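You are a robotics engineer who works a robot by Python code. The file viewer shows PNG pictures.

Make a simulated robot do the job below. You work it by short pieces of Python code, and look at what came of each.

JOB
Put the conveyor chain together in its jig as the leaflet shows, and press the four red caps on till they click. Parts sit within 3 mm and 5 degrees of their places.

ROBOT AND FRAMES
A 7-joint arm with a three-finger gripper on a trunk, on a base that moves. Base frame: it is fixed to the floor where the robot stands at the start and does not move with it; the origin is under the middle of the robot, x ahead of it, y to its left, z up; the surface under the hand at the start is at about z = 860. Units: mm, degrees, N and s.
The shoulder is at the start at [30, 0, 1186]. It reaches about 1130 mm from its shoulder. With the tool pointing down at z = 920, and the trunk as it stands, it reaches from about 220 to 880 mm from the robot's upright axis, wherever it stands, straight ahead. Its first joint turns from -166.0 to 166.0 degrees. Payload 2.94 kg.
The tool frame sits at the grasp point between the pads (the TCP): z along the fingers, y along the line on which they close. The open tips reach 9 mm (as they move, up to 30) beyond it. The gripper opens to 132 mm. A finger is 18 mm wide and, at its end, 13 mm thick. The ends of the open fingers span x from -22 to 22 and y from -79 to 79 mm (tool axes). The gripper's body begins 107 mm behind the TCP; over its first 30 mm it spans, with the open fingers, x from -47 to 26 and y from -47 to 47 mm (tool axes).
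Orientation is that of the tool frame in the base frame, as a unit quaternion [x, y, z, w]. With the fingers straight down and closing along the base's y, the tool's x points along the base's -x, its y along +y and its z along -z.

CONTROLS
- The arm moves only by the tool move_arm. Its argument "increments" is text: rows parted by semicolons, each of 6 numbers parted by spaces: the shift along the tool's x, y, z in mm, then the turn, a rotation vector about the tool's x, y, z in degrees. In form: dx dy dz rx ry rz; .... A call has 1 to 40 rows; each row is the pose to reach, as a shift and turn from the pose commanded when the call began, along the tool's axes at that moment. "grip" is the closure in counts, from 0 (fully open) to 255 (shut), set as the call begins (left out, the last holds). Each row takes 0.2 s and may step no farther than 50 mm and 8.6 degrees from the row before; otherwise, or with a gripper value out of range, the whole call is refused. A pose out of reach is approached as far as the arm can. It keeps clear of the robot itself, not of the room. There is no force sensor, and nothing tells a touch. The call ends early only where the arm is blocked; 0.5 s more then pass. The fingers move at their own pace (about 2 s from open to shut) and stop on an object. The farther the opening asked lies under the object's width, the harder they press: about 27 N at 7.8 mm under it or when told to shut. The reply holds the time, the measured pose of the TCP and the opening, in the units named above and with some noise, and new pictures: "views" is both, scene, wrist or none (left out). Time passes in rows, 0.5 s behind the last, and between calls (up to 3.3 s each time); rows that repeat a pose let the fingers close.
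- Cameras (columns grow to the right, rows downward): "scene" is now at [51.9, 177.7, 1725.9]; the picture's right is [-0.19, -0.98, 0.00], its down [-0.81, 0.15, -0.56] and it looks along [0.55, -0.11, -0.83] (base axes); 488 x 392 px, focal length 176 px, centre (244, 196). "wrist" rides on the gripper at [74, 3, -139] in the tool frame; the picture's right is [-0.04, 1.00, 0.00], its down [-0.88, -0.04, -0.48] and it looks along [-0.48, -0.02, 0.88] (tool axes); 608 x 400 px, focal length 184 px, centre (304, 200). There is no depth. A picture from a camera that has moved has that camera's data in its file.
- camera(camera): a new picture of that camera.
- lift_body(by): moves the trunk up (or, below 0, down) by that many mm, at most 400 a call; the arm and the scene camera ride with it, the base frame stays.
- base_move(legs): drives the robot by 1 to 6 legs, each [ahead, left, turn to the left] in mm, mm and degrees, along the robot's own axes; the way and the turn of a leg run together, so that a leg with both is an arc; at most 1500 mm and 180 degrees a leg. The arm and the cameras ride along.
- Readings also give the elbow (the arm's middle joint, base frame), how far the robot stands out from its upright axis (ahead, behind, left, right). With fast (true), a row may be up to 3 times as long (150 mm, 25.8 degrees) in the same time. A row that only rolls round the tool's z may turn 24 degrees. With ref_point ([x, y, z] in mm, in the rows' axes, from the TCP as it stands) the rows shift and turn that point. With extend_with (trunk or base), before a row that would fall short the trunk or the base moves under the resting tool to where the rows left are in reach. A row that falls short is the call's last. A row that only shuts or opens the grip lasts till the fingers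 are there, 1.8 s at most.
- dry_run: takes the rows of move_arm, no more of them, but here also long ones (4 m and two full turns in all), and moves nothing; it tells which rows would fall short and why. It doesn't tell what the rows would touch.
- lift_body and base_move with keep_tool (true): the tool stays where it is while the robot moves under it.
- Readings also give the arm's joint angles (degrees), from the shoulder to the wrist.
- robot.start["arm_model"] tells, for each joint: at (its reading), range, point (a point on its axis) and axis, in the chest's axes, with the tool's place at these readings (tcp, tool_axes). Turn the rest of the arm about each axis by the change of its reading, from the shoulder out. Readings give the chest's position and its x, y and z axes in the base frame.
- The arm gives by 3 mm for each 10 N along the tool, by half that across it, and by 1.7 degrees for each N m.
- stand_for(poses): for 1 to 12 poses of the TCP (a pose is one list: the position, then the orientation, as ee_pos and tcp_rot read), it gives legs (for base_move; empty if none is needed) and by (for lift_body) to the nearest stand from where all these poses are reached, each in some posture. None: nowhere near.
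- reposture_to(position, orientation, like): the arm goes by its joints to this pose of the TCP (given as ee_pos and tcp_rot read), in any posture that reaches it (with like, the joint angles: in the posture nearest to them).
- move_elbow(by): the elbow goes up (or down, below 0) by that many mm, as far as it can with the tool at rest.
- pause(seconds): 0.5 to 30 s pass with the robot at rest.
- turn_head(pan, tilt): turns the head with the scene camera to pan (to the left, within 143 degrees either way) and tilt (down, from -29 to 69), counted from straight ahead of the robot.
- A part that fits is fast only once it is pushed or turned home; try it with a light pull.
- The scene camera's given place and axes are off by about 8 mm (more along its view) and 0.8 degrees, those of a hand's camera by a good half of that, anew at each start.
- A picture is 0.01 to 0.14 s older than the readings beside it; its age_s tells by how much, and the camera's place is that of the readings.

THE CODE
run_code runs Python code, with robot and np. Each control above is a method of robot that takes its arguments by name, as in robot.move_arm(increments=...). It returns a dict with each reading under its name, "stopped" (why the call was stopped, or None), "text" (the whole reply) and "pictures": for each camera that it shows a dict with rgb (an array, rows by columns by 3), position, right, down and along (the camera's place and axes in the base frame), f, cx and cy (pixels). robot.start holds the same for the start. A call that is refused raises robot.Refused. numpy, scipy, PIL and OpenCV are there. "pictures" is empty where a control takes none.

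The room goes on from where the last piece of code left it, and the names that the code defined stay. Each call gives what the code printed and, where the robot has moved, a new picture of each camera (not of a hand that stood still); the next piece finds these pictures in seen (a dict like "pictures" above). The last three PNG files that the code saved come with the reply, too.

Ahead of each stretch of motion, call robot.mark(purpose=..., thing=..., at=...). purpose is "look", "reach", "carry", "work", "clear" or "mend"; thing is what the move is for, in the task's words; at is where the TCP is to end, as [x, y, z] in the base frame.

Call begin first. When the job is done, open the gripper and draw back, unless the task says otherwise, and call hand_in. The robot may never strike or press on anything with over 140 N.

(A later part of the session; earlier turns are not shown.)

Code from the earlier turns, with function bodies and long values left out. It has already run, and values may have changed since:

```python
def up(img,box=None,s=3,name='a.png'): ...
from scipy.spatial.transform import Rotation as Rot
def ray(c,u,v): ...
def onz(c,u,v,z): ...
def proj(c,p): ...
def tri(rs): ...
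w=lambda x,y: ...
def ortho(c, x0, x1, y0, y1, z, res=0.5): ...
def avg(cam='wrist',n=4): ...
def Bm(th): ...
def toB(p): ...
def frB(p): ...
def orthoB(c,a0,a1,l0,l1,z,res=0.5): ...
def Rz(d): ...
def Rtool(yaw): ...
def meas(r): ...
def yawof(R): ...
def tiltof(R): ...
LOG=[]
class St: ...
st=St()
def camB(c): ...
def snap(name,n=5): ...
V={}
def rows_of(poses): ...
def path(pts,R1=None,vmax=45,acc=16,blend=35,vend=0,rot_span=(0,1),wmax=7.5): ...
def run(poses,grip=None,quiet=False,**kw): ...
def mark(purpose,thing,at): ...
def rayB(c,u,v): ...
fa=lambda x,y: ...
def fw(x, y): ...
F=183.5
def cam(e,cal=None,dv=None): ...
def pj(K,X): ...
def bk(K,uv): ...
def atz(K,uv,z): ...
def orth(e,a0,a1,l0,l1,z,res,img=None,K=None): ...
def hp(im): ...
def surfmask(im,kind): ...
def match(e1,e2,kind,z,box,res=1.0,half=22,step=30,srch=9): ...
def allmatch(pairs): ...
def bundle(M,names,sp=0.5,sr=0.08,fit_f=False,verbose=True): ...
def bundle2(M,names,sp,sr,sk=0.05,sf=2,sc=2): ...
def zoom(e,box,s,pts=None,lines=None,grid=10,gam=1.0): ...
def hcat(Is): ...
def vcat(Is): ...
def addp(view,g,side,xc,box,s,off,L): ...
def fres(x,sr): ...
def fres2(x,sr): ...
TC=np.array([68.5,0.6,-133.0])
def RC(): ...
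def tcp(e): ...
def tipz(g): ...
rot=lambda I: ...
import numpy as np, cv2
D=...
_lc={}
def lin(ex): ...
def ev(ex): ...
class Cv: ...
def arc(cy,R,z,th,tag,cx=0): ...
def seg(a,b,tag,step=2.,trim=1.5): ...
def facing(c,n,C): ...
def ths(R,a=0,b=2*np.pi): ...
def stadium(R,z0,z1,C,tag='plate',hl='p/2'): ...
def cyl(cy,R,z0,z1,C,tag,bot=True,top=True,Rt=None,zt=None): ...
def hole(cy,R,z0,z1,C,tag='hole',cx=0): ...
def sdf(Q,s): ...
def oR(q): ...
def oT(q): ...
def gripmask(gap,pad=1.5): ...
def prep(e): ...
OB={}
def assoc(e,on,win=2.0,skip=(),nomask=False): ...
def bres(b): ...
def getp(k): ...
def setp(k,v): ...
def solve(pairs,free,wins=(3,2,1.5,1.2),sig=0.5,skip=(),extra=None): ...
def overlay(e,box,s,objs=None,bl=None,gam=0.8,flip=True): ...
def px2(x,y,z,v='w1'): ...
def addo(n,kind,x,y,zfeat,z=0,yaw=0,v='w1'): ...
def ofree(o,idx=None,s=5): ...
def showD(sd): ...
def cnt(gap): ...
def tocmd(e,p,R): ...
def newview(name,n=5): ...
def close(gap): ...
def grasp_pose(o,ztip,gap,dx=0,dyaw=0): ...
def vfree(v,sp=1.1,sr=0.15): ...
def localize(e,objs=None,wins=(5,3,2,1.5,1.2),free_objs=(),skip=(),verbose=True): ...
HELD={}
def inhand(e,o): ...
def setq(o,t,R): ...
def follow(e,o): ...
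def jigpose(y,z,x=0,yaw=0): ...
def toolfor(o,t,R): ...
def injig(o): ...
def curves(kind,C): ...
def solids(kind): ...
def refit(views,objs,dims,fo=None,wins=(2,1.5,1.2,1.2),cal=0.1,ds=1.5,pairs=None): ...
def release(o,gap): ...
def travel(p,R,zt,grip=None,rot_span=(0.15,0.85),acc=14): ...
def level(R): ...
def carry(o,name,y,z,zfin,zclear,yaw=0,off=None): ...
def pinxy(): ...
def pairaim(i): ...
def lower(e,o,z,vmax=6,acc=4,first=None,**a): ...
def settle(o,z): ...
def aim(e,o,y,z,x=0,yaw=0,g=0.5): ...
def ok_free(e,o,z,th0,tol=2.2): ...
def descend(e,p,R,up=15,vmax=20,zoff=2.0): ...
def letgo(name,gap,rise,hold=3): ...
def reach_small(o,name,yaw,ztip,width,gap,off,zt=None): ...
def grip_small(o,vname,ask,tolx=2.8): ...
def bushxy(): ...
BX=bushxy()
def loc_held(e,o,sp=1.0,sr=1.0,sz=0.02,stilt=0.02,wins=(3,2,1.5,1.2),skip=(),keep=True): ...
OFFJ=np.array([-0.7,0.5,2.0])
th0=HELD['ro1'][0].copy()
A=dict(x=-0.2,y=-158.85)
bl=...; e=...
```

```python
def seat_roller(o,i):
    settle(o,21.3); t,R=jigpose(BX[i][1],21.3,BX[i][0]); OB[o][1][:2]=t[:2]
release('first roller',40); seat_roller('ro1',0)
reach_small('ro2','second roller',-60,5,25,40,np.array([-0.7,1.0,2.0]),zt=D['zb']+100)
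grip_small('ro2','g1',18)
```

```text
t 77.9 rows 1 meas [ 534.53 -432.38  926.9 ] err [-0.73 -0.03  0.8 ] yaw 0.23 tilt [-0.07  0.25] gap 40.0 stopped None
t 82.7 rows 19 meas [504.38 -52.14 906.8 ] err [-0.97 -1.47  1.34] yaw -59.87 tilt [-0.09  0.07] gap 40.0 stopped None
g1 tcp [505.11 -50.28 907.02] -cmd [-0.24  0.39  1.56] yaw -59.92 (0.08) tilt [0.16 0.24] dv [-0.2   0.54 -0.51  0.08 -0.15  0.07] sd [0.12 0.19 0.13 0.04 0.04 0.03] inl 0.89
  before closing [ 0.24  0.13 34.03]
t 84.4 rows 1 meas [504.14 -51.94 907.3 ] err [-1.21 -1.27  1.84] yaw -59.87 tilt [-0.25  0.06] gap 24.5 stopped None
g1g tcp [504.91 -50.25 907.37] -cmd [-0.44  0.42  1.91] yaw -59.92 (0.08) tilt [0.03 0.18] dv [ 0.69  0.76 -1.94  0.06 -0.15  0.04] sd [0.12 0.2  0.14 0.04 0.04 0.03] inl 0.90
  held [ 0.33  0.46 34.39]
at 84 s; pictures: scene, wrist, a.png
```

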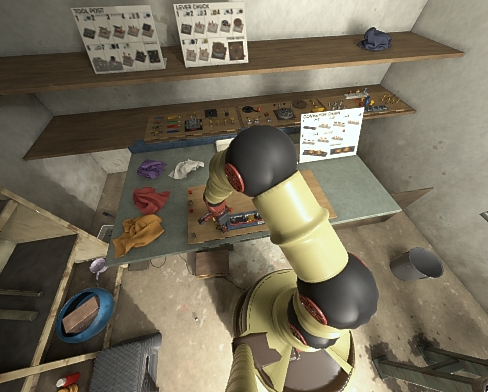

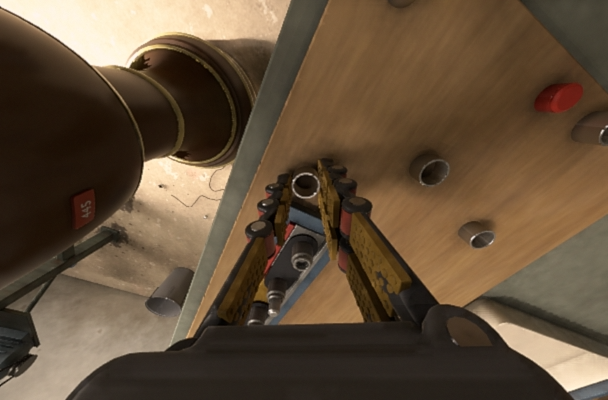

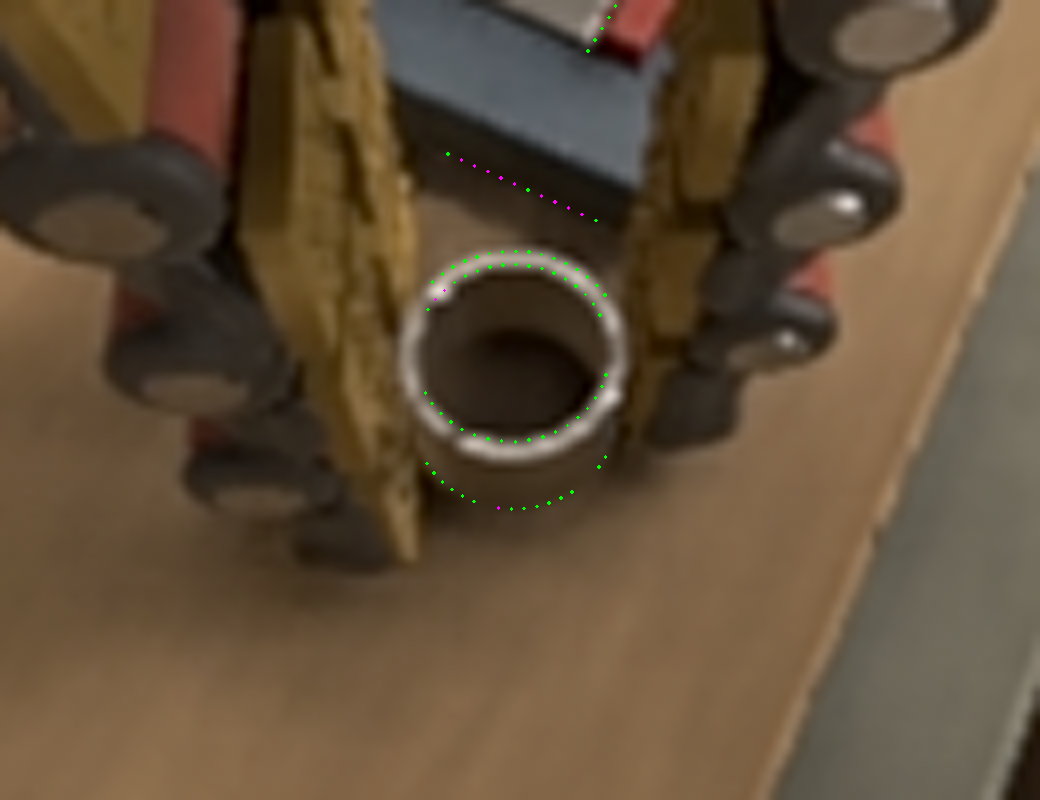

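```python
def travel(p,R,zt,grip=None,rot_span=(0.15,0.85),acc=14,blend=35):
    pts=[]
    if zt>st.p[2]+1: pts.append([st.p[0],st.p[1],zt])
    if zt>p[2]+1: pts.append([p[0],p[1],zt])
    return run(path(pts+[p],R,acc=acc,rot_span=rot_span,blend=blend),grip=grip)
def carry(o,name,y,z,zfin,zclear,yaw=0,x=0,off=None,blend=35,acc=12):
    t,R=jigpose(y,z,x,yaw); th,Rh=HELD[o]; Rt=level(R@Rh.T); p=t-Rt@th
    mark('carry',name,p-[0,0,z-zfin])
    return travel(p-(OFFJ if off is None else off),Rt,p[2]+zclear-z,acc=acc,blend=blend,rot_span=(0.15,0.8))
def put_roller(o,name,i,v,two=True):
    A=dict(x=BX[i][0],y=BX[i][1])
    carry(o,name,A['y'],49,21.3,62 if i==5 else 78,x=A['x'],blend=22,acc=10)
    e=newview(v+'h'); bl=loc_held(e,o,wins=(1.5,1.2)); th0=HELD[o][0].copy(); shots=[e]; ok=False
    err=np.linalg.norm(injig(o)[:2]-BX[i]); print('  err',err)
    if err<3.5 and injig(o)[2]<52.5:
        if two or err>1.2:
            lower(e,o,34,vmax=5,acc=3,first=3,**A)
            e=newview(v+'m'); bl=loc_held(e,o,wins=(1.5,1.2)); shots.append(e); go=ok_free(e,o,34,th0)
        else: go=True
        if go:
            lower(e,o,21.2,vmax=6,acc=3,first=3 if len(shots)==1 else None,**A)
            e=newview(v+'e'); bl=loc_held(e,o,wins=(1.5,1.2)); shots.append(e); ok=ok_free(e,o,21.2,th0)
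    hcat([zoom(s,(275,150,337,225),8,grid=0,gam=0.8).rotate(180) for s in shots]).save('a.png'); print('ok',ok); return ok
put_roller('ro2','second roller',1,'g2',two=False)
```

```text
t 89.3 rows 19 meas [ 533.9  -370.97  955.4 ] err [-2.87 -2.22  1.02] yaw -0.11 tilt [-0.32  0.17] gap 24.5 stopped None
g2h tcp [ 535.51 -369.08  956.43] -cmd [-1.26 -0.33  2.05] yaw -0.04 (-0.31) tilt [-0.24  0.08] dv [-0.28  0.74  0.34 -0.06 -0.02  0.03] sd [0.08 0.08 0.08 0.01 0.02 0.01] inl 0.85
  held ro2 in tool [ 0.53  0.31 34.39] change [ 0.21 -0.15  0.  ] [ 0. -0.  0.] in jig [ -0.61 -96.34  49.05  -0.31  -0.03   0.1 ] inl 0.89
  err 1.2995734972211312
t 90.7 rows 5 meas [ 535.75 -369.42  941.4 ] err [-1.64 -1.19  2.03] yaw 0.59 tilt [0. 0.] gap 24.5 stopped None
g2m tcp [ 536.65 -368.55  941.75] -cmd [-0.74 -0.32  2.38] yaw 0.44 (0.02) tilt [ 0.07 -0.01] dv [ 0.94 -0.31  0.05  0.04  0.06 -0.02] sd [0.07 0.08 0.07 0.01 0.02 0.01] inl 0.86
  held ro2 in tool [ 0.47  0.39 34.39] change [-0.07  0.08 -0.  ] [-0.  0.  0.] in jig [  0.79 -95.79  34.37   0.17  -0.12  -0.21] inl 0.93
t 91.9 rows 5 meas [ 534.91 -369.96  929.7 ] err [-1.97 -1.7   3.18] yaw 0.59 tilt [0.13 0.09] gap 24.5 stopped None
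g2e tcp [ 535.34 -368.32  930.19] -cmd [-1.54 -0.05  3.67] yaw 0.46 (0.19) tilt [0.17 0.01] dv [-0.14 -0.55  0.06 -0.01  0.04 -0.06] sd [0.06 0.08 0.07 0.01 0.02 0.01] inl 0.84
  held ro2 in tool [ 0.84  0.39 34.39] change [ 0.37 -0.   -0.  ] [ 0. -0. -0.] in jig [ -0.83 -95.54  22.81   0.19  -0.1   -0.31] inl 0.90
ok True
at 92 s; pictures: scene, wrist, a.png
```

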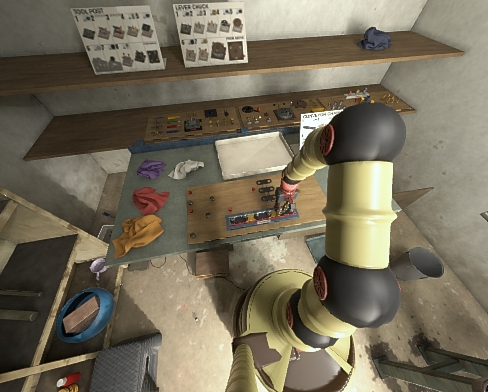

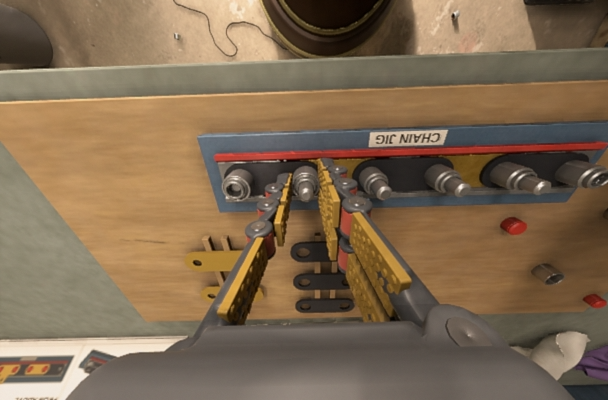

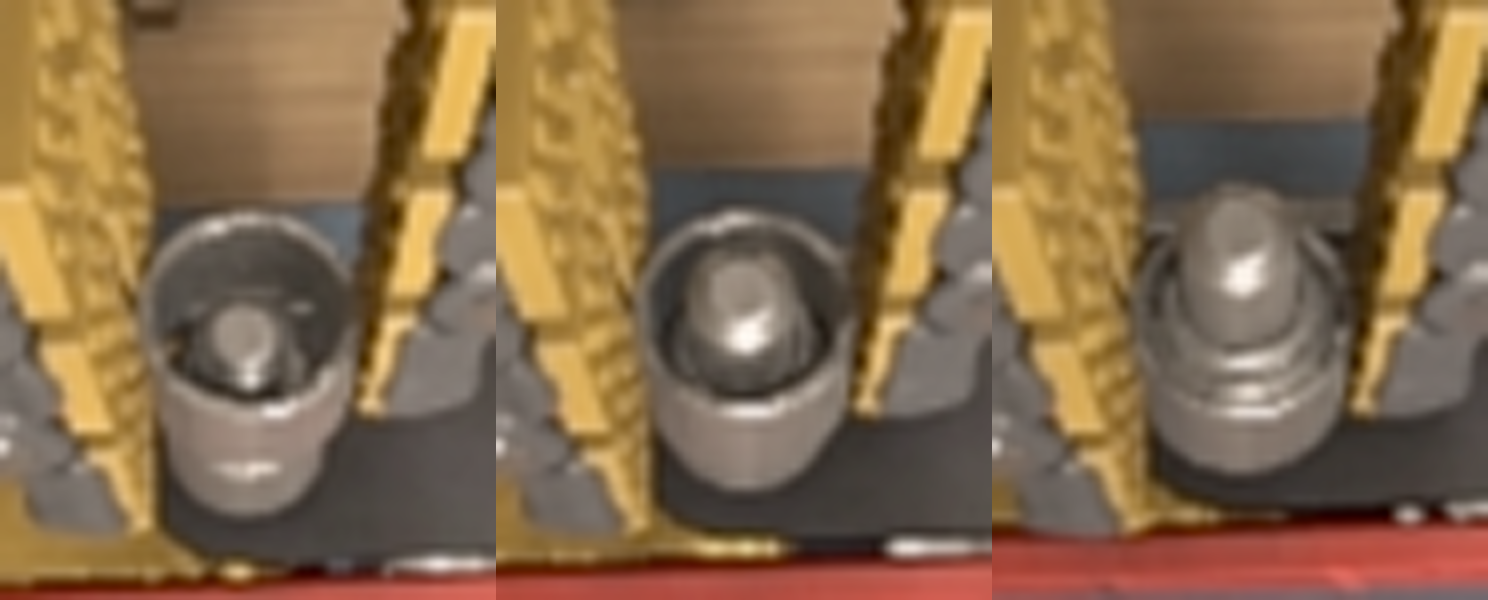

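```python
release('second roller',40); seat_roller('ro2',1)
reach_small('ro3','third roller',0,5,25,40,np.array([-0.5,1.3,2.0]),zt=D['zb']+100)
if grip_small('ro3','h1',18): put_roller('ro3','third roller',2,'h2',two=False)
```

```text
t 92.9 rows 1 meas [ 534.58 -369.41  927.5 ] err [-2.3  -1.15  0.98] yaw 0.59 tilt [0.13 0.09] gap 39.5 stopped None
t 96.4 rows 15 meas [595.94  11.42 905.7 ] err [-1.78 -0.16  0.24] yaw -0.11 tilt [-0.13 -0.09] gap 39.5 stopped None
h1 tcp [596.3   13.55 905.97] -cmd [-1.42  1.97  0.5 ] yaw -0.06 (-0.06) tilt [0.01 0.07] dv [-0.83  0.45 -1.62 -0.01 -0.16  0.03] sd [0.09 0.09 0.05 0.02 0.03 0.01] inl 0.81
  before closing [-1.39 -0.59 32.98]
t 98.4 rows 1 meas [597.47  10.95 907.3 ] err [-0.24 -0.63  1.84] yaw -0.11 tilt [-0.45  0.08] gap 24.9 stopped None
h1g tcp [596.6   12.68 906.23] -cmd [-1.12  1.1   0.77] yaw -0.06 (-0.06) tilt [-0.15 -0.05] dv [ 0.02  1.21  0.03 -0.   -0.09  0.05] sd [0.09 0.09 0.06 0.02 0.03 0.01] inl 0.84
  held [-1.47  0.21 33.24]
t 101.5 rows 14 meas [ 533.8  -306.98  954.9 ] err [-1.49 -1.82  1.67] yaw -0.11 tilt [-0.36 -0.05] gap 24.9 stopped None
h2h tcp [ 534.95 -305.5   955.08] -cmd [-0.34 -0.33  1.85] yaw -0.10 (-0.23) tilt [-0.18 -0.08] dv [ 0.28  0.49  0.21 -0.03  0.04 -0.06] sd [0.07 0.07 0.07 0.01 0.02 0.01] inl 0.86
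  held ro3 in tool [-1.34  0.1  33.25] change [ 0.13 -0.12  0.  ] [ 0. -0. -0.] in jig [  0.95 -33.07  48.85  -0.23  -0.03   0.03] inl 0.81
  err 1.0115861621442366
t 103.2 rows 7 meas [ 533.63 -306.28  929.4 ] err [-1.71 -1.7   3.94] yaw 0.01 tilt [0. 0.] gap 24.4 stopped None
h2e tcp [ 534.13 -305.18  929.11] -cmd [-1.21 -0.6   3.65] yaw -0.09 (-0.33) tilt [-0.02 -0.02] dv [ 0.4  -0.08  0.22 -0.03  0.09 -0.01] sd [0.05 0.07 0.06 0.01 0.02 0.01] inl 0.86
  held ro3 in tool [-0.76  0.3  33.25] change [0.58 0.2  0.  ] [ 0.  0. -0.] in jig [ -0.35 -32.51  22.88  -0.22   0.03  -0.13] inl 0.78
ok True
at 103 s; pictures: scene, wrist, a.png
```

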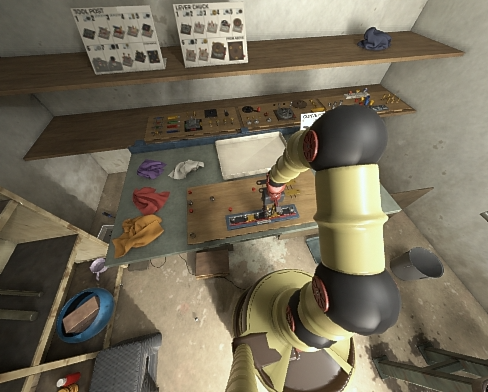

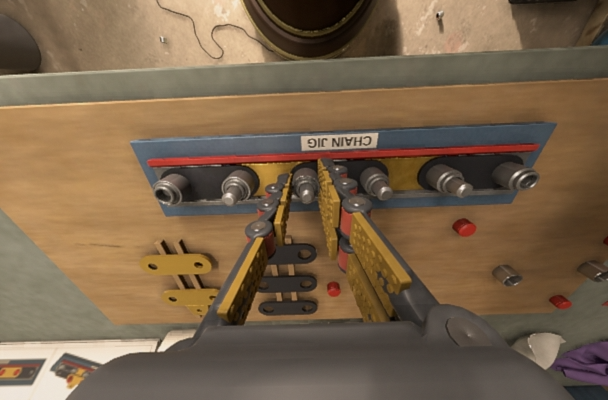

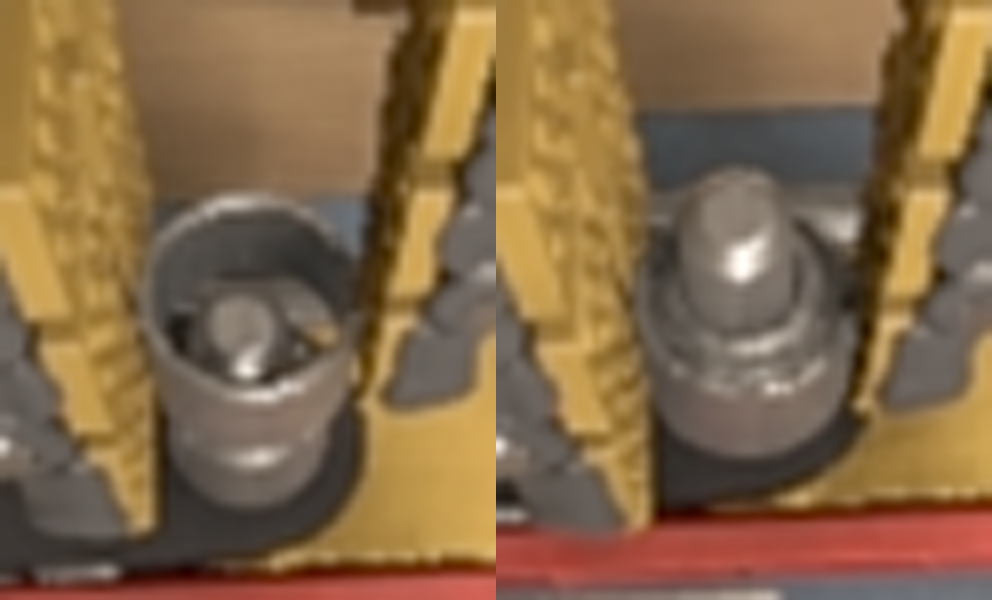

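```python
release('third roller',40); seat_roller('ro3',2)
reach_small('ro4','fourth roller',0,5.5,25,40,np.array([-0.8,1.3,1.6]),zt=D['zb']+100)
if grip_small('ro4','i1',18): put_roller('ro4','fourth roller',3,'i2',two=False)
zoom(seen['wrist'] ['rgb'] if False else LOG[-1],(70,140,345,235),5.5,grid=0,gam=0.8).rotate(180).save('b.png')
```

```text
t 104.3 rows 1 meas [ 533.38 -306.4   928.  ] err [-1.97 -1.81  2.54] yaw 0.48 tilt [-0.02 -0.11] gap 39.5 stopped None
t 107.9 rows 16 meas [495.86  95.82 909.5 ] err [-1.13 -0.31  3.14] yaw 0.12 tilt [ 0.09 -0.13] gap 39.5 stopped None
i1 tcp [496.94  96.84 908.97] -cmd [-0.04  0.72  2.61] yaw 0.06 (0.06) tilt [ 0.19 -0.1 ] dv [-0.27  0.36 -0.36 -0.02 -0.18  0.03] sd [0.19 0.18 0.14 0.02 0.04 0.03] inl 0.78
  before closing [ 0.44  1.13 35.98]
t 109.5 rows 1 meas [495.62  96.33 909.8 ] err [-1.36  0.21  3.44] yaw 0.12 tilt [-0.18  0.27] gap 24.3 stopped None
i1g tcp [496.78  97.33 909.19] -cmd [-0.2   1.21  2.83] yaw 0.06 (0.06) tilt [0.1  0.14] dv [-0.39  0.11 -0.42 -0.07 -0.12  0.01] sd [0.19 0.18 0.14 0.02 0.04 0.03] inl 0.78
  held [ 0.34  0.28 36.21]
t 112.7 rows 15 meas [ 536.81 -242.66  960.  ] err [ 0.27 -0.93  3.81] yaw 0.23 tilt [-0.11  0.02] gap 24.3 stopped None
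i2h tcp [ 536.08 -241.6   959.33] -cmd [-0.46  0.13  3.13] yaw 0.10 (-0.15) tilt [-0.1  -0.13] dv [ 0.72  0.66 -0.25 -0.08 -0.   -0.05] sd [0.08 0.08 0.08 0.01 0.02 0.01] inl 0.84
  held ro4 in tool [ 0.31  0.24 36.21] change [-0.02 -0.04 -0.  ] [0. 0. 0.] in jig [ 0.68 30.94 50.13 -0.15 -0.26  0.2 ] inl 0.92
  err 0.5293315317785955
t 114.3 rows 7 meas [ 535.48 -242.8   931.9 ] err [-0.99 -1.38  3.68] yaw 0.12 tilt [-0.11  0.02] gap 24.9 stopped None
i2e tcp [ 535.84 -240.77  931.85] -cmd [-0.63  0.66  3.63] yaw 0.08 (-0.25) tilt [-0.08 -0.09] dv [-0.53 -0.56 -0.14 -0.12 -0.03 -0.09] sd [0.06 0.07 0.06 0.01 0.02 0.01] inl 0.82
  held ro4 in tool [ 0.31  0.23 36.21] change [-0.01 -0.01 -0.  ] [ 0. -0. -0.] in jig [ 0.46 31.79 22.66 -0.18 -0.23  0.18] inl 0.84
ok True
at 114 s; pictures: scene, wrist, a.png, b.png
```

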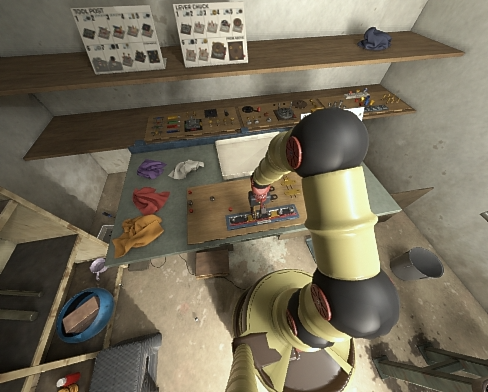

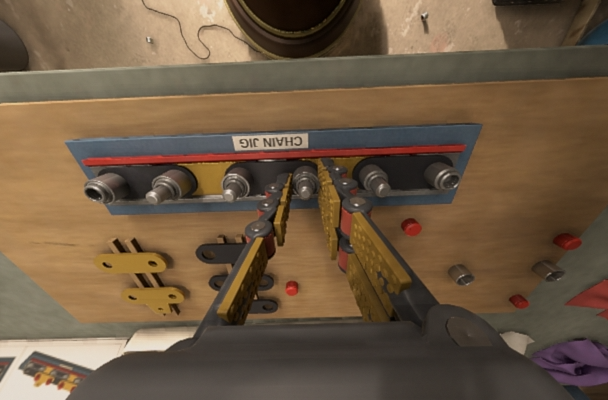

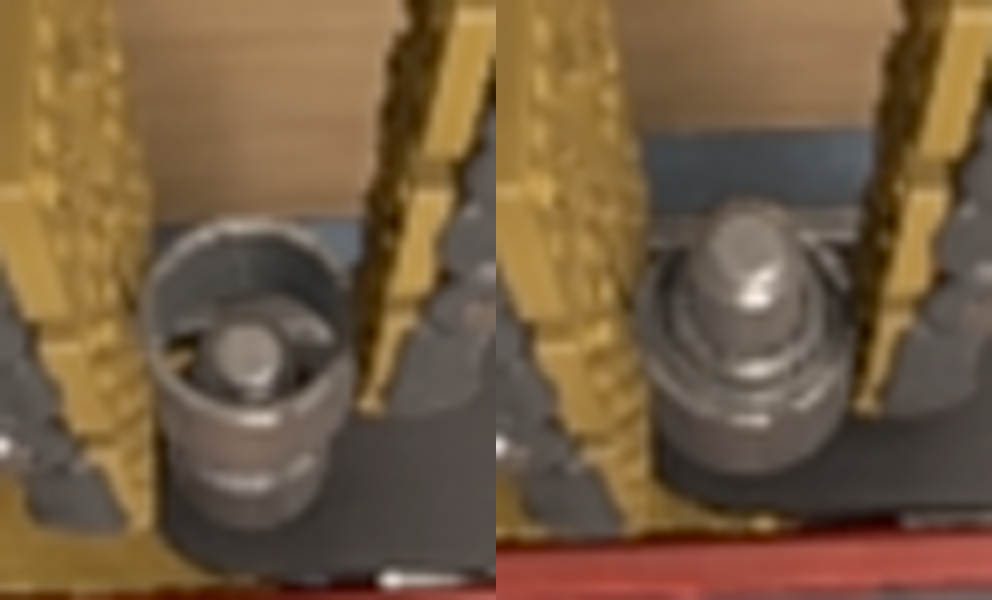

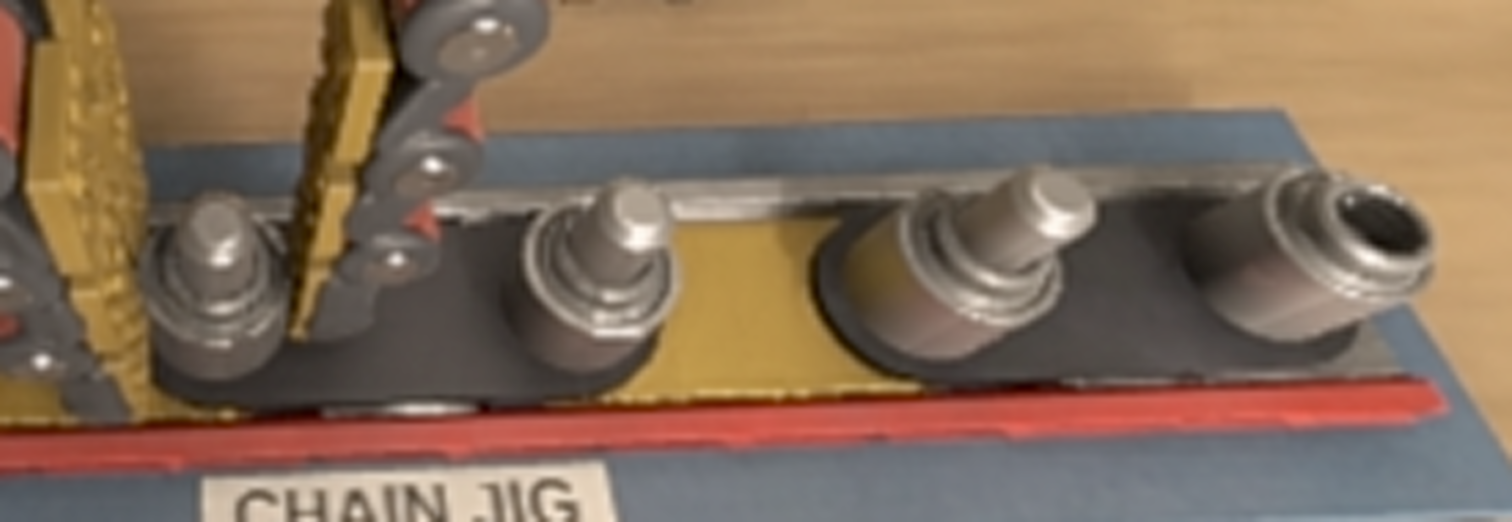

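```python
release('fourth roller',40); seat_roller('ro4',3)
reach_small('ro5','fifth roller',0,5.5,25,40,np.array([-0.7,1.5,1.8]),zt=D['zb']+100)
if grip_small('ro5','j1',18): put_roller('ro5','fifth roller',4,'j2',two=False)
```

```text
t 115.3 rows 1 meas [ 534.78 -242.12  931.2 ] err [-1.69 -0.69  2.98] yaw 0.12 tilt [-0.11  0.02] gap 39.9 stopped None
t 118.3 rows 13 meas [700.46 -18.26 908.3 ] err [-1.14  0.52  2.14] yaw 0.12 tilt [-0.25 -0.07] gap 39.9 stopped None
j1 tcp [701.26 -18.13 908.46] -cmd [-0.35  0.65  2.3 ] yaw 0.11 (0.11) tilt [-0.25 -0.13] dv [ 0.19 -0.75  0.78  0.02  0.02  0.01] sd [0.19 0.15 0.07 0.03 0.06 0.01] inl 0.90
  before closing [-0.49  1.03 35.47]
t 119.9 rows 1 meas [700.22 -18.07 908.3 ] err [-1.39  0.71  2.14] yaw 0.01 tilt [-0.21  0.15] gap 24.2 stopped None
j1g tcp [700.95 -18.07 908.46] -cmd [-0.65  0.71  2.29] yaw 0.12 (0.12) tilt [-0.22  0.29] dv [ 0.19 -0.14  1.25 -0.03  0.1   0.05] sd [0.18 0.15 0.07 0.03 0.06 0.01] inl 0.90
  held [-0.24  0.27 35.47]
t 122.8 rows 12 meas [ 534.15 -178.68  958.2 ] err [-1.33 -1.13  2.74] yaw 0.01 tilt [-0.21  0.15] gap 24.2 stopped None
j2h tcp [ 534.11 -176.95  957.2 ] -cmd [-1.37  0.6   1.75] yaw 0.08 (-0.23) tilt [-0.13  0.21] dv [-0.15  0.19 -0.41  0.04 -0.11 -0.08] sd [0.08 0.08 0.08 0.01 0.02 0.01] inl 0.82
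  held ro5 in tool [-0.13  0.25 35.47] change [ 0.11 -0.01  0.  ] [0. 0. 0.] in jig [-0.65 95.82 48.75 -0.23 -0.07 -0.1 ] inl 0.80
  err 0.886771527016535
t 124.6 rows 7 meas [ 535.09 -178.18  930.3 ] err [-0.92 -0.46  2.6 ] yaw 0.70 tilt [0.02 0.11] gap 24.2 stopped None
j2e tcp [ 534.73 -177.28  930.4 ] -cmd [-1.27  0.44  2.71] yaw 0.63 (0.21) tilt [0.2 0. ] dv [ 0.12  0.31 -0.75 -0.14 -0.07 -0.14] sd [0.06 0.07 0.07 0.01 0.02 0.01] inl 0.79
  held ro5 in tool [-0.07  0.35 35.47] change [ 0.06  0.09 -0.  ] [ 0. -0. -0.] in jig [ 0.11 95.46 21.94  0.32 -0.28 -0.43] inl 0.92
ok True
at 125 s; pictures: scene, wrist, a.png
```

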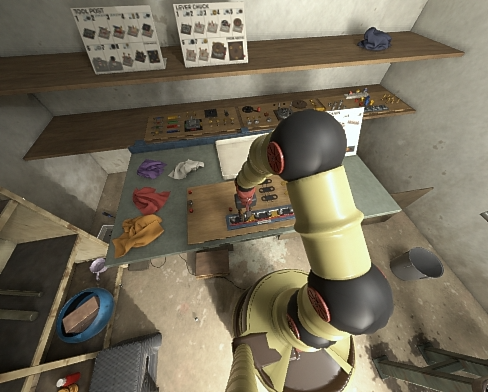

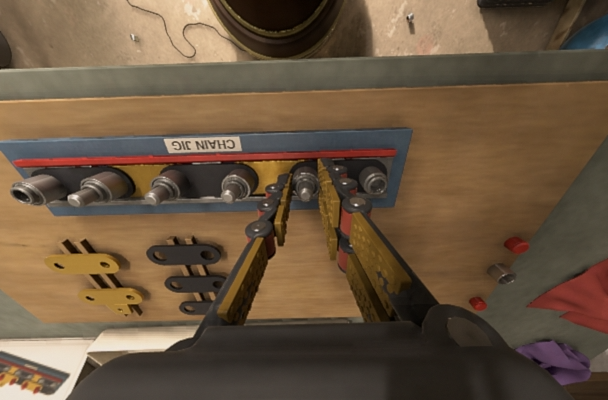

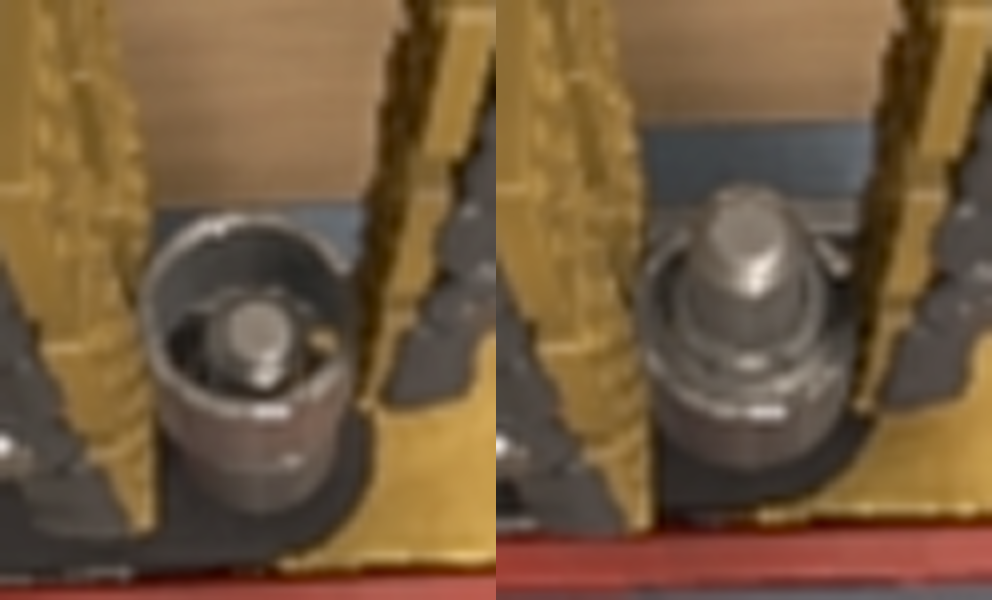

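```python
D.update(bw=178.5,bl=398.); _lc.clear()
_c2=curves; _s2=solids
def curves(kind,C):
    if kind!='board': return _c2(kind,C)
    o=[]
    for sg in(1,-1):
        if sg*C[0]<D['bw']: o.append(seg(('%d*bw'%sg,'-bl',0),('%d*bw'%sg,'bl',0),'board',5))
        if sg*C[1]<D['bl']: o.append(seg(('-bw','%d*bl'%sg,0),('bw','%d*bl'%sg,0),'board',3))
    return o
def solids(kind): return [] if kind=='board' else _s2(kind)
OB['board']=['board',np.array([638.5,-273.,0,0.25,0,0])]
vs=['w1','a2','b1','b2','c1','c3','d3','e3','e6','d1','e1','h1','i1']
free={**ofree('board'),('D','bw'):(None,3),('D','bl'):(None,3)}
_old_assoc=assoc
bl,sd=solve([(v,'board') for v in vs],free,wins=(4,3,2,1.5,1.2)); print(OB['board'],D['bw'],D['bl'])
for b in bl: print(b['e']['name'],len(b['r']),'%.2f %.2f'%(np.median(b['r']),np.median(abs(b['r']))),end='; ')
release('fifth roller',40); seat_roller('ro5',4)
reach_small('ro6','sixth roller',0,5.5,25,40,np.array([-0.7,1.3,1.8]),zt=D['zb']+100)
if grip_small('ro6','k1',18): put_roller('ro6','sixth roller',5,'k2',two=False)
```

```text
['board', array([ 639.48, -272.47,    0.  ,    0.2 ,    0.  ,    0.  ])] 179.4450095491286 398.8218779484516
w1 435 0.04 0.13; a2 188 0.09 0.14; b1 156 0.04 0.12; b2 125 -0.08 0.09; c1 139 -0.01 0.15; c3 318 -0.04 0.18; d3 368 -0.04 0.16; e3 311 -0.11 0.19; e6 308 -0.08 0.16; d1 106 0.33 0.33; e1 183 0.17 0.19; h1 80 -0.13 0.15; i1 60 -0.61 0.61; t 125.6 rows 1 meas [ 534.97 -178.77  930.3 ] err [-1.03 -1.06  2.6 ] yaw 0.70 tilt [-0.11  0.02] gap 39.7 stopped None
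t 128.8 rows 14 meas [694.74 104.62 909.1 ] err [-3.1  -0.51  2.94] yaw 0.23 tilt [ 0.09 -0.13] gap 39.7 stopped None
k1 tcp [696.13 104.91 909.16] -cmd [-1.71 -0.22  3.  ] yaw 0.17 (0.17) tilt [ 0.31 -0.09] dv [-2.77 -0.14 -0.72 -0.04 -0.24  0.02] sd [0.2  0.19 0.18 0.05 0.05 0.03] inl 0.86
  before closing [-1.13  0.5  36.18]
t 130.4 rows 1 meas [694.75 104.94 909.  ] err [-3.09 -0.19  2.84] yaw 0.23 tilt [-0.04 -0.23] gap 24.7 stopped None
k1g tcp [696.47 106.06 909.43] -cmd [-1.37  0.93  3.27] yaw 0.14 (0.14) tilt [ 0.02 -0.22] dv [-0.81 -0.08 -1.21  0.03 -0.04 -0.1 ] sd [0.21 0.21 0.18 0.05 0.05 0.04] inl 0.80
  held [-1.31  0.39 36.44]
t 133.3 rows 13 meas [ 534.84 -114.88  957.8 ] err [ 0.36 -0.7   1.37] yaw 0.12 tilt [-0.17 -0.32] gap 24.7 stopped None
k2h tcp [ 533.72 -113.42  957.97] -cmd [-0.76  0.77  1.54] yaw 0.14 (-0.19) tilt [-0.12 -0.29] dv [-0.62  0.72  0.22 -0.08 -0.07 -0.02] sd [0.07 0.08 0.06 0.01 0.02 0.01] inl 0.83
  held ro6 in tool [-1.35  0.5  36.44] change [-0.03  0.1  -0.  ] [-0. -0. -0.] in jig [  0.39 159.28  48.54  -0.19  -0.07   0.14] inl 0.86
  err 0.2057280251149246
t 135.1 rows 7 meas [ 532.89 -116.39  930.8 ] err [-1.67 -2.16  2.1 ] yaw 0.12 tilt [-0.15 -0.21] gap 24.7 stopped None
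k2e tcp [ 533.41 -113.33  931.36] -cmd [-1.14  0.91  2.65] yaw 0.14 (-0.29) tilt [-0.03 -0.24] dv [-0.36 -0.34 -1.01  0.02 -0.02  0.07] sd [0.06 0.07 0.05 0.01 0.02 0.01] inl 0.82
  held ro6 in tool [-1.11  0.48 36.44] change [ 0.24 -0.02 -0.  ] [-0.  0. -0.] in jig [ -0.1  159.38  21.93  -0.19  -0.02   0.06] inl 0.92
ok True
at 135 s; pictures: scene, wrist, a.png
```

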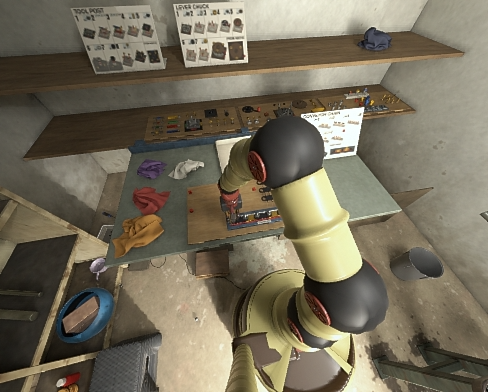

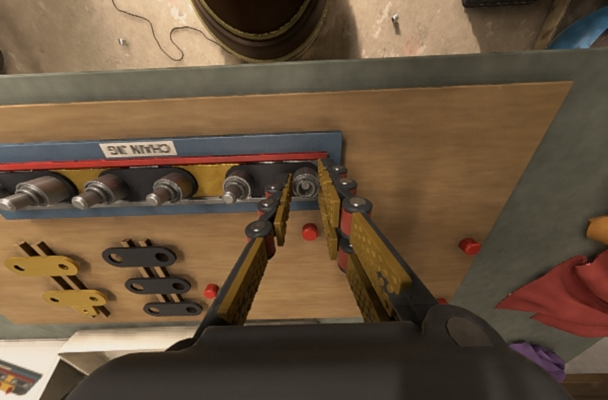

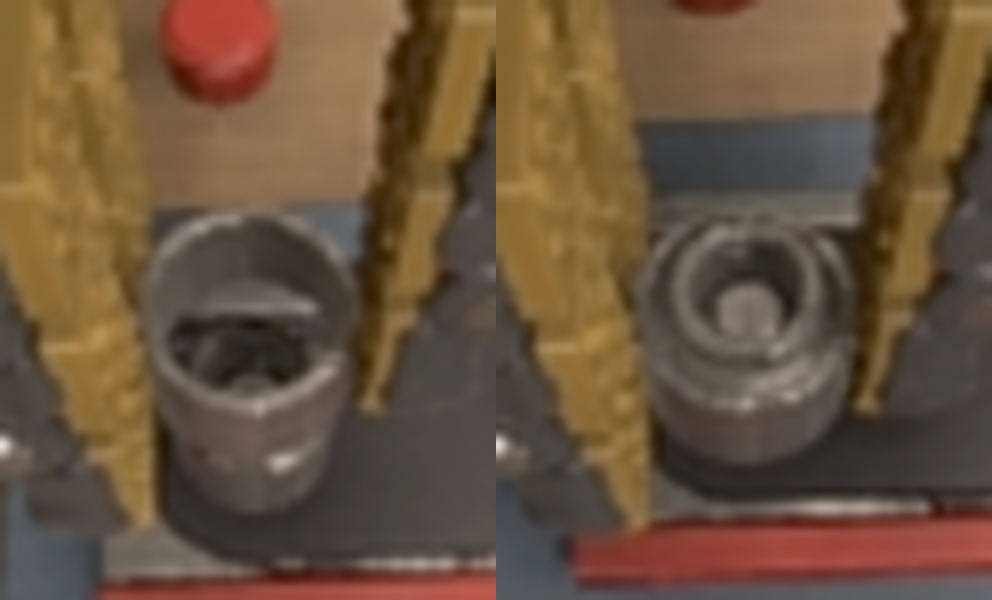

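```python
Kt=(TC,RC(),F)
for u in [(356.8,158.7),(360.5,157.8),(366,158.2),(370.5,159.2),(373.5,162.5),(375,166),(395,171),(416,188)]:
    d=bk(Kt,u); X=TC+d*(22-TC[0])/d[0]; print(u,'thick %.1f'%(X[1]-89.7/2),'behind tip %.1f'%(tipz(89.7)-X[2]))
letgo('sixth roller',40,44); seat_roller('ro6',5)
e=newview('k3'); localize(e)
def plate_pose(o,dy=0):
    p,R=grasp_pose(o,3.6-OB[o][1][2],96.4,-0.4); return p+R[:,1]*dy,R
p,R=plate_pose('in1'); mark('reach','first inner plate',p)
travel(p-np.array([-0.3,0.3,2.0]),R,st.p[2]+1.5,grip=cnt(112),acc=9)
e=newview('l1'); bl=localize(e,free_objs=['in1']); print(inhand(e,'in1')[0],'tcp above board',tcp(e)[0][2]-D['zb'])
overlay(e,(200,110,420,270),6,bl=bl).save('a.png')
```

```text
(356.8, 158.7) thick 0.3 behind tip 2.1
(360.5, 157.8) thick 4.1 behind tip -0.2
(366, 158.2) thick 8.3 behind tip 1.6
(370.5, 159.2) thick 11.1 behind tip 5.0
(373.5, 162.5) thick 10.5 behind tip 14.2
(375, 166) thick 8.8 behind tip 22.8
(395, 171) thick 18.6 behind tip 35.0
(416, 188) thick 18.2 behind tip 63.2
t 137.6 rows 7 meas [ 534.07 -116.09  974.6 ] err [-0.48 -1.85  1.9 ] yaw 0.23 tilt [0.04 0.23] gap 40.0 stopped None
k3 tcp [ 534.16 -114.23  974.77] -cmd [-0.4   0.01  2.06] yaw 0.15 (-0.27) tilt [0.04 0.2 ] dv [ 0.32  2.53 -0.87 -0.06  0.04  0.02] sd [0.08 0.07 0.06 0.01 0.02 0.01] inl 0.84
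t 141.0 rows 13 meas [ 644.24 -342.83  899.3 ] err [-1.2  -0.62  1.54] yaw 0.23 tilt [0.02 0.11] gap 111.7 stopped None
l1 tcp [ 645.03 -342.28  900.22] -cmd [-0.41 -0.07  2.46] yaw 0.23 (-0.01) tilt [0.03 0.1 ] dv [-0.86  0.28 -0.41  0.01  0.01  0.05] sd [0.05 0.05 0.04 0.01 0.02 0.01] inl 0.84
[-0.61  0.3  19.39] tcp above board 27.235821064779998
at 141 s; pictures: scene, wrist, a.png
```

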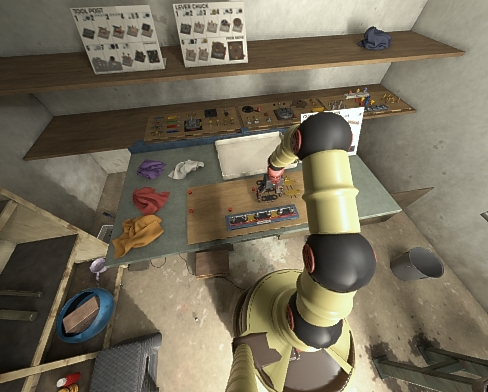

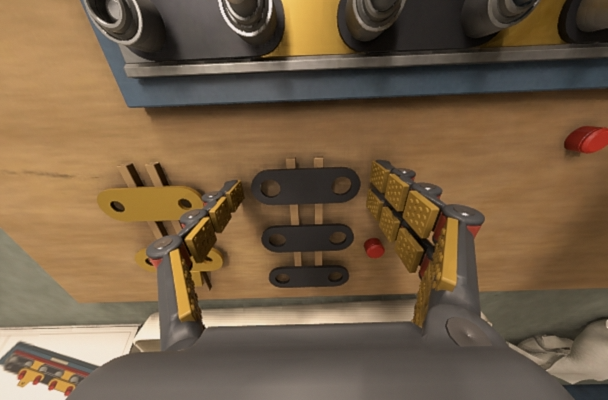

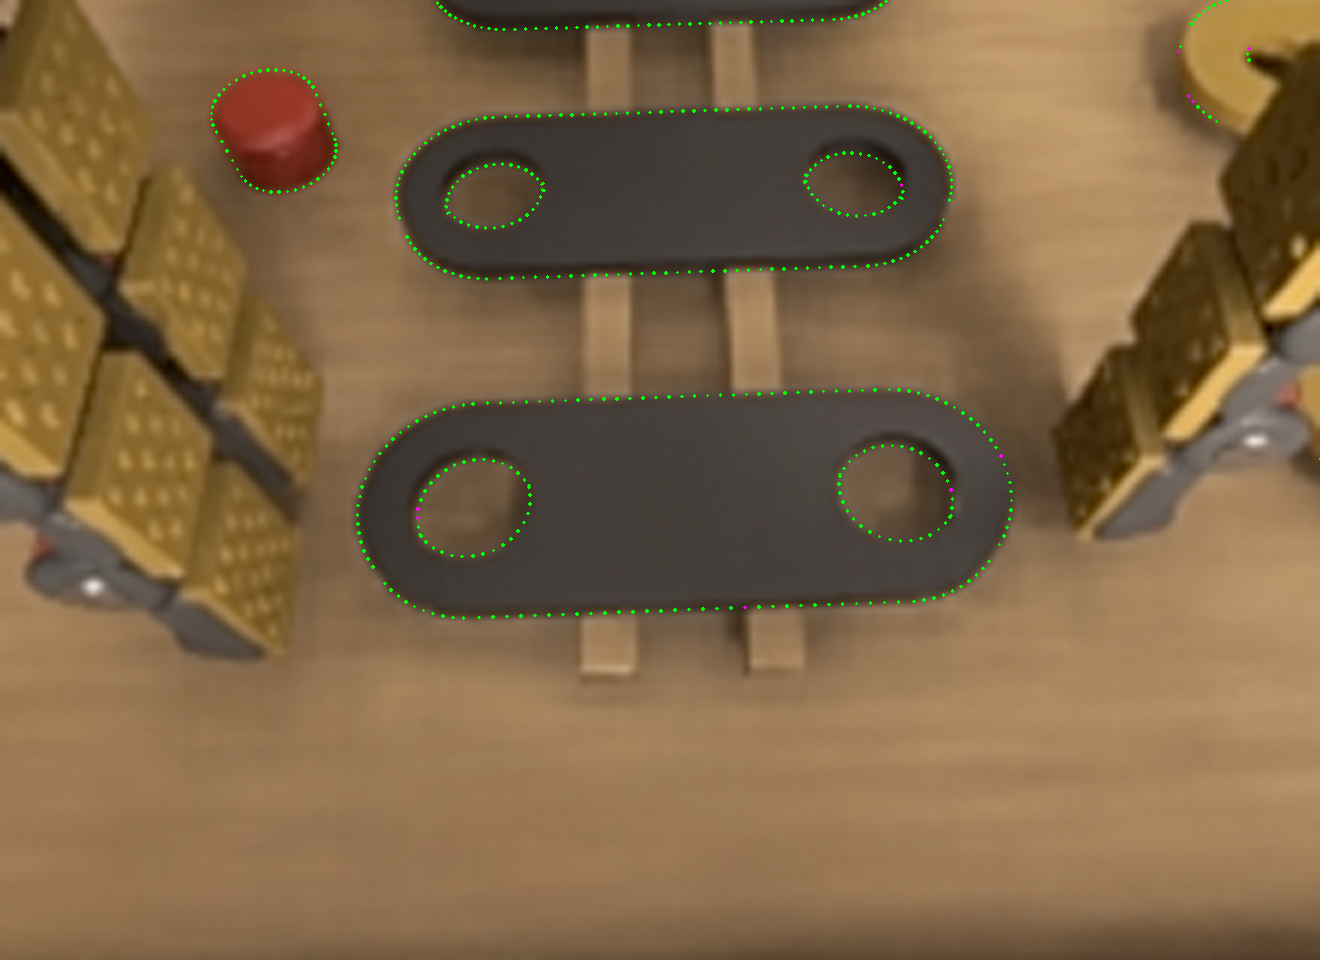

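```python
def grip_plate(o,v,ask=89):
    close(ask); e=newview(v); z0=OB[o][1][2]; bl=localize(e,free_objs=[o]); HELD[o]=inhand(e,o); print('  held',HELD[o][0],OB[o][1][3]-yawof(tcp(e)[1]))
    q0=OB[o][1].copy(); solve([(v,o)],{('O',o,i):(None,2) for i in range(6)},wins=(1.5,1.2)); print('  free fit change',OB[o][1]-q0); OB[o][1]=q0
    overlay(e,(220,120,400,240),6,bl=bl).save('a.png'); return e
e=grip_plate('in1','l2')
```

```text
t 142.5 rows 1 meas [ 642.45 -342.48  900.1 ] err [-2.99 -0.27  2.34] yaw 0.23 tilt [-0.09  0.13] gap 96.5 stopped None
l2 tcp [ 644.27 -341.17  899.94] -cmd [-1.17  1.04  2.18] yaw 0.22 (-0.01) tilt [-0.09  0.1 ] dv [ 0.46  0.2  -0.34 -0.04 -0.04 -0.  ] sd [0.05 0.05 0.04 0.01 0.02 0.01] inl 0.84
  held [-1.43  0.8  19.1 ] 0.1967758966725081
  free fit change [-0.19  0.1   0.46 -0.4  -1.   -1.63]
at 143 s; pictures: scene, wrist, a.png
```

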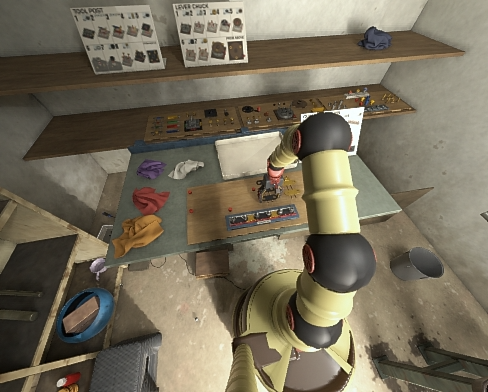

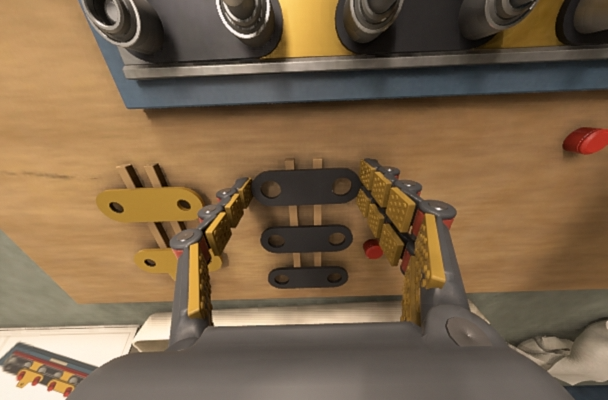

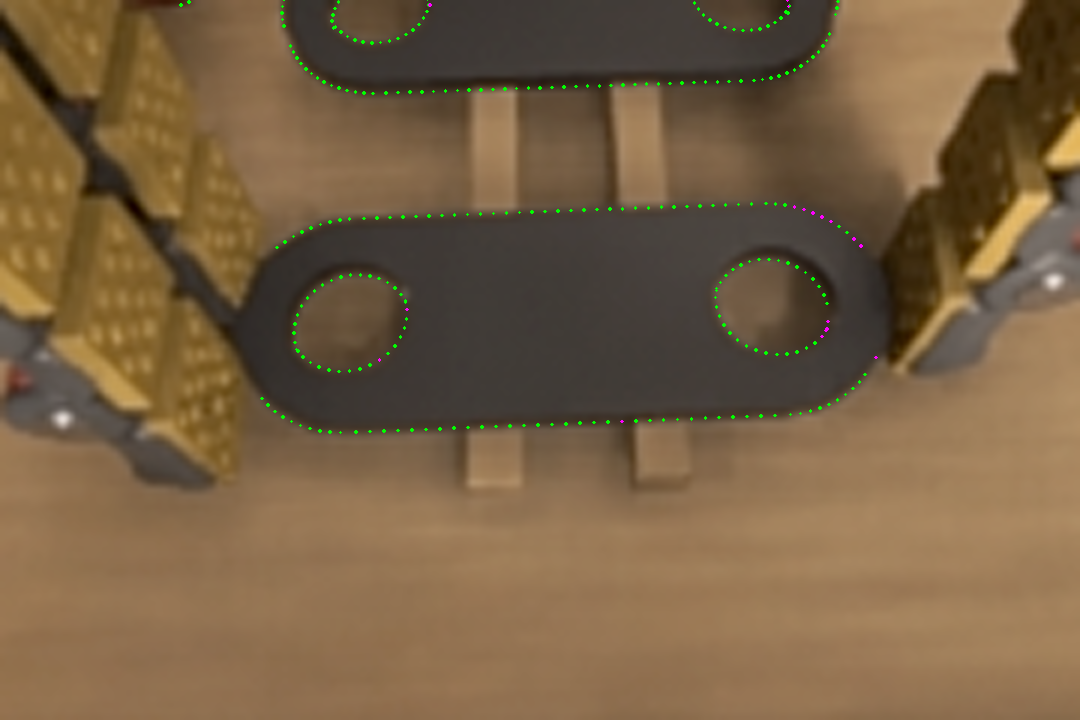

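```python
def freefit(v,o,s=3,wins=(1.5,1.2,1.0),keep=False,skip=()):
    q0=OB[o][1].copy(); bl,sd=solve([(v,o)],{('O',o,i):(None,s) for i in range(6)},wins=wins,skip=skip); q=OB[o][1].copy()
    if not keep: OB[o][1]=q0
    return q,np.array(list(sd.values())),np.sqrt(np.mean(np.minimum(bl[0]['r']**2,1)))
for v,o in(('l1','in1'),('l2','in1'),('l1','in2'),('l2','in2'),('l1','in3')): print(v,o,*freefit(v,o))
for i in range(1,7):
    o='ro%d'%i; q0=OB[o][1].copy()
    bl,sd=solve([(v,o) for v in('k3','l1','l2','k2h','j2h') if not(i==6 and v in('k2h','j2h')) and not(i==5 and v=='j2h')],{('O',o,0):(None,.6),('O',o,1):(None,.6),('O',o,2):(None,2)},wins=(2,1.5,1.2)); print(o,injig(o)[:3],list(sd.values()))
overlay(V['l1'],(70,0,608,110),2.9,objs=['ro%d'%i for i in range(1,7)]).save('a.png')
```

```text
l1 in1 [ 645.55 -341.82    8.08   -0.11   -0.76   -1.8 ] [0.12 0.12 0.24 0.29 0.58 0.62] 0.17297178185725293
l2 in1 [ 645.48 -340.22    8.29   -0.     -1.06   -1.71] [0.17 0.12 0.36 0.32 0.66 0.7 ] 0.20638169536634937
l1 in2 [ 705.83 -341.72    7.67   -0.01   -0.18   -1.04] [0.24 0.13 0.28 0.56 0.6  0.4 ] 0.14738942256013282
l2 in2 [ 705.78 -341.67    7.71   -0.14   -0.24   -0.94] [0.25 0.14 0.28 0.61 0.64 0.4 ] 0.19118972827673908
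l1 in3 [ 766.31 -341.49    7.43    0.35    0.05   -0.8 ] [0.43 0.15 0.34 0.87 0.62 0.34] 0.1705550287424041
ro1 [   0.68 -158.78   21.62] [np.float64(0.04799604035078859), np.float64(0.1119759680836594), np.float64(0.12844740764640838)]
ro2 [ -0.19 -95.67  21.59] [np.float64(0.043448390211558365), np.float64(0.05488273510858276), np.float64(0.1040592346667011)]
ro3 [  0.03 -32.11  20.59] [np.float64(0.04424307296317728), np.float64(0.05482381753229257), np.float64(0.12969609299066404)]
ro4 [ 0.89 31.82 21.59] [np.float64(0.0385594553463867), np.float64(0.05111675368215842), np.float64(0.07324610417757493)]
ro5 [ 0.3  95.69 21.87] [np.float64(0.05729681980224834), np.float64(0.06411115523157894), np.float64(0.07948334195391332)]
ro6 [ -0.01 159.36  22.54] [np.float64(0.3079383764900045), np.float64(0.09210348217588682), np.float64(0.8397903320681209)]
at 143 s; pictures: a.png
```

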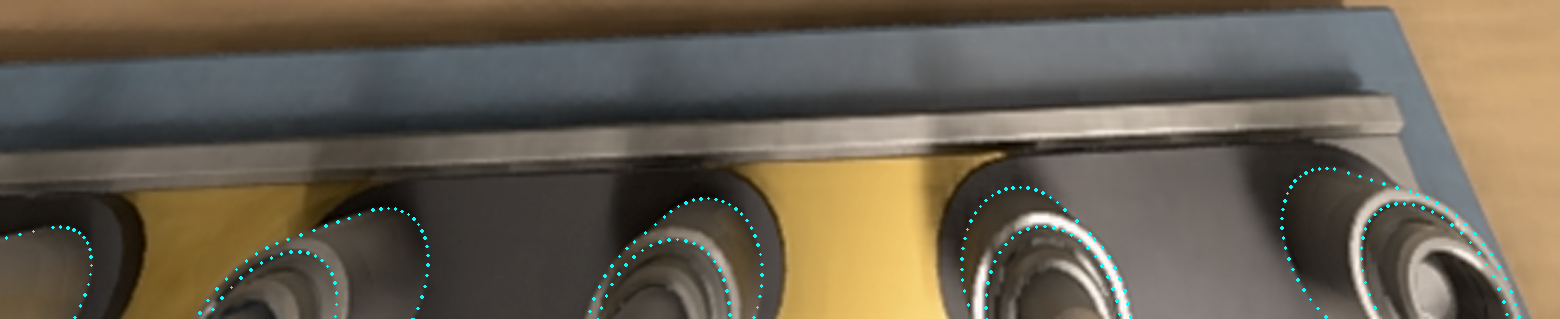

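```python
for i in range(1,7): OB['ro%d'%i][1][2]=21.6
def refit_chain(views,objs=('bushA','bushB','bushC','pinA','pinB')):
    free={}
    for o in objs: free.update({('O',o,0):(None,.4),('O',o,1):(None,.4),('O',o,3):(None,.5)})
    bl,sd=solve([(v,o) for v in views for o in objs],free,wins=(1.5,1.2),skip=('bore',))
    for o in objs: print(o,injig(o)[:4],np.array([sd[('O',o,i)] for i in(0,1,3)]))
    return bl
refit_chain(['k3','l1','l2'])
def linkaim(o):
    j=injig(o); return dict(x=j[0],y=j[1],yaw=j[3])
A=linkaim('bushC')
carry('in1','first inner plate',A['y'],64,40,74,x=A['x'],yaw=A['yaw'])
e=newview('l3'); bl=loc_held(e,'in1',wins=(2,1.5,1.2))
overlay(e,(200,110,420,240),6,bl=bl).save('a.png')
```

```text
bushA [   0.01 -127.08   17.6     0.15] [0.03 0.06 0.1 ]
bushB [ 0.77 -0.24 17.6  -0.62] [0.04 0.06 0.1 ]
bushC [  0.45 127.3   17.6    0.08] [0.08 0.07 0.16]
pinA [ -0.02 -64.05  13.5    0.4 ] [0.04 0.13 0.11]
pinB [ 0.03 63.33 13.5   0.45] [0.05 0.16 0.13]
t 145.7 rows 11 meas [ 532.81 -148.29  955.5 ] err [-1.61 -1.9   1.41] yaw 0.23 tilt [-0.09  0.13] gap 96.5 stopped None
l3 tcp [ 533.27 -147.01  955.78] -cmd [-1.15 -0.62  1.69] yaw 0.19 (0.12) tilt [-0.08  0.05] dv [-0.58 -0.79 -0.3  -0.09 -0.04  0.03] sd [0.07 0.08 0.05 0.01 0.02 0.01] inl 0.86
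  held in1 in tool [-1.51  0.44 19.1 ] change [-0.08 -0.35 -0.  ] [ 0.   -0.    0.08] in jig [  0.04 125.84  63.69   0.28  -0.04  -0.01] inl 0.79
at 146 s; pictures: scene, wrist, a.png
```

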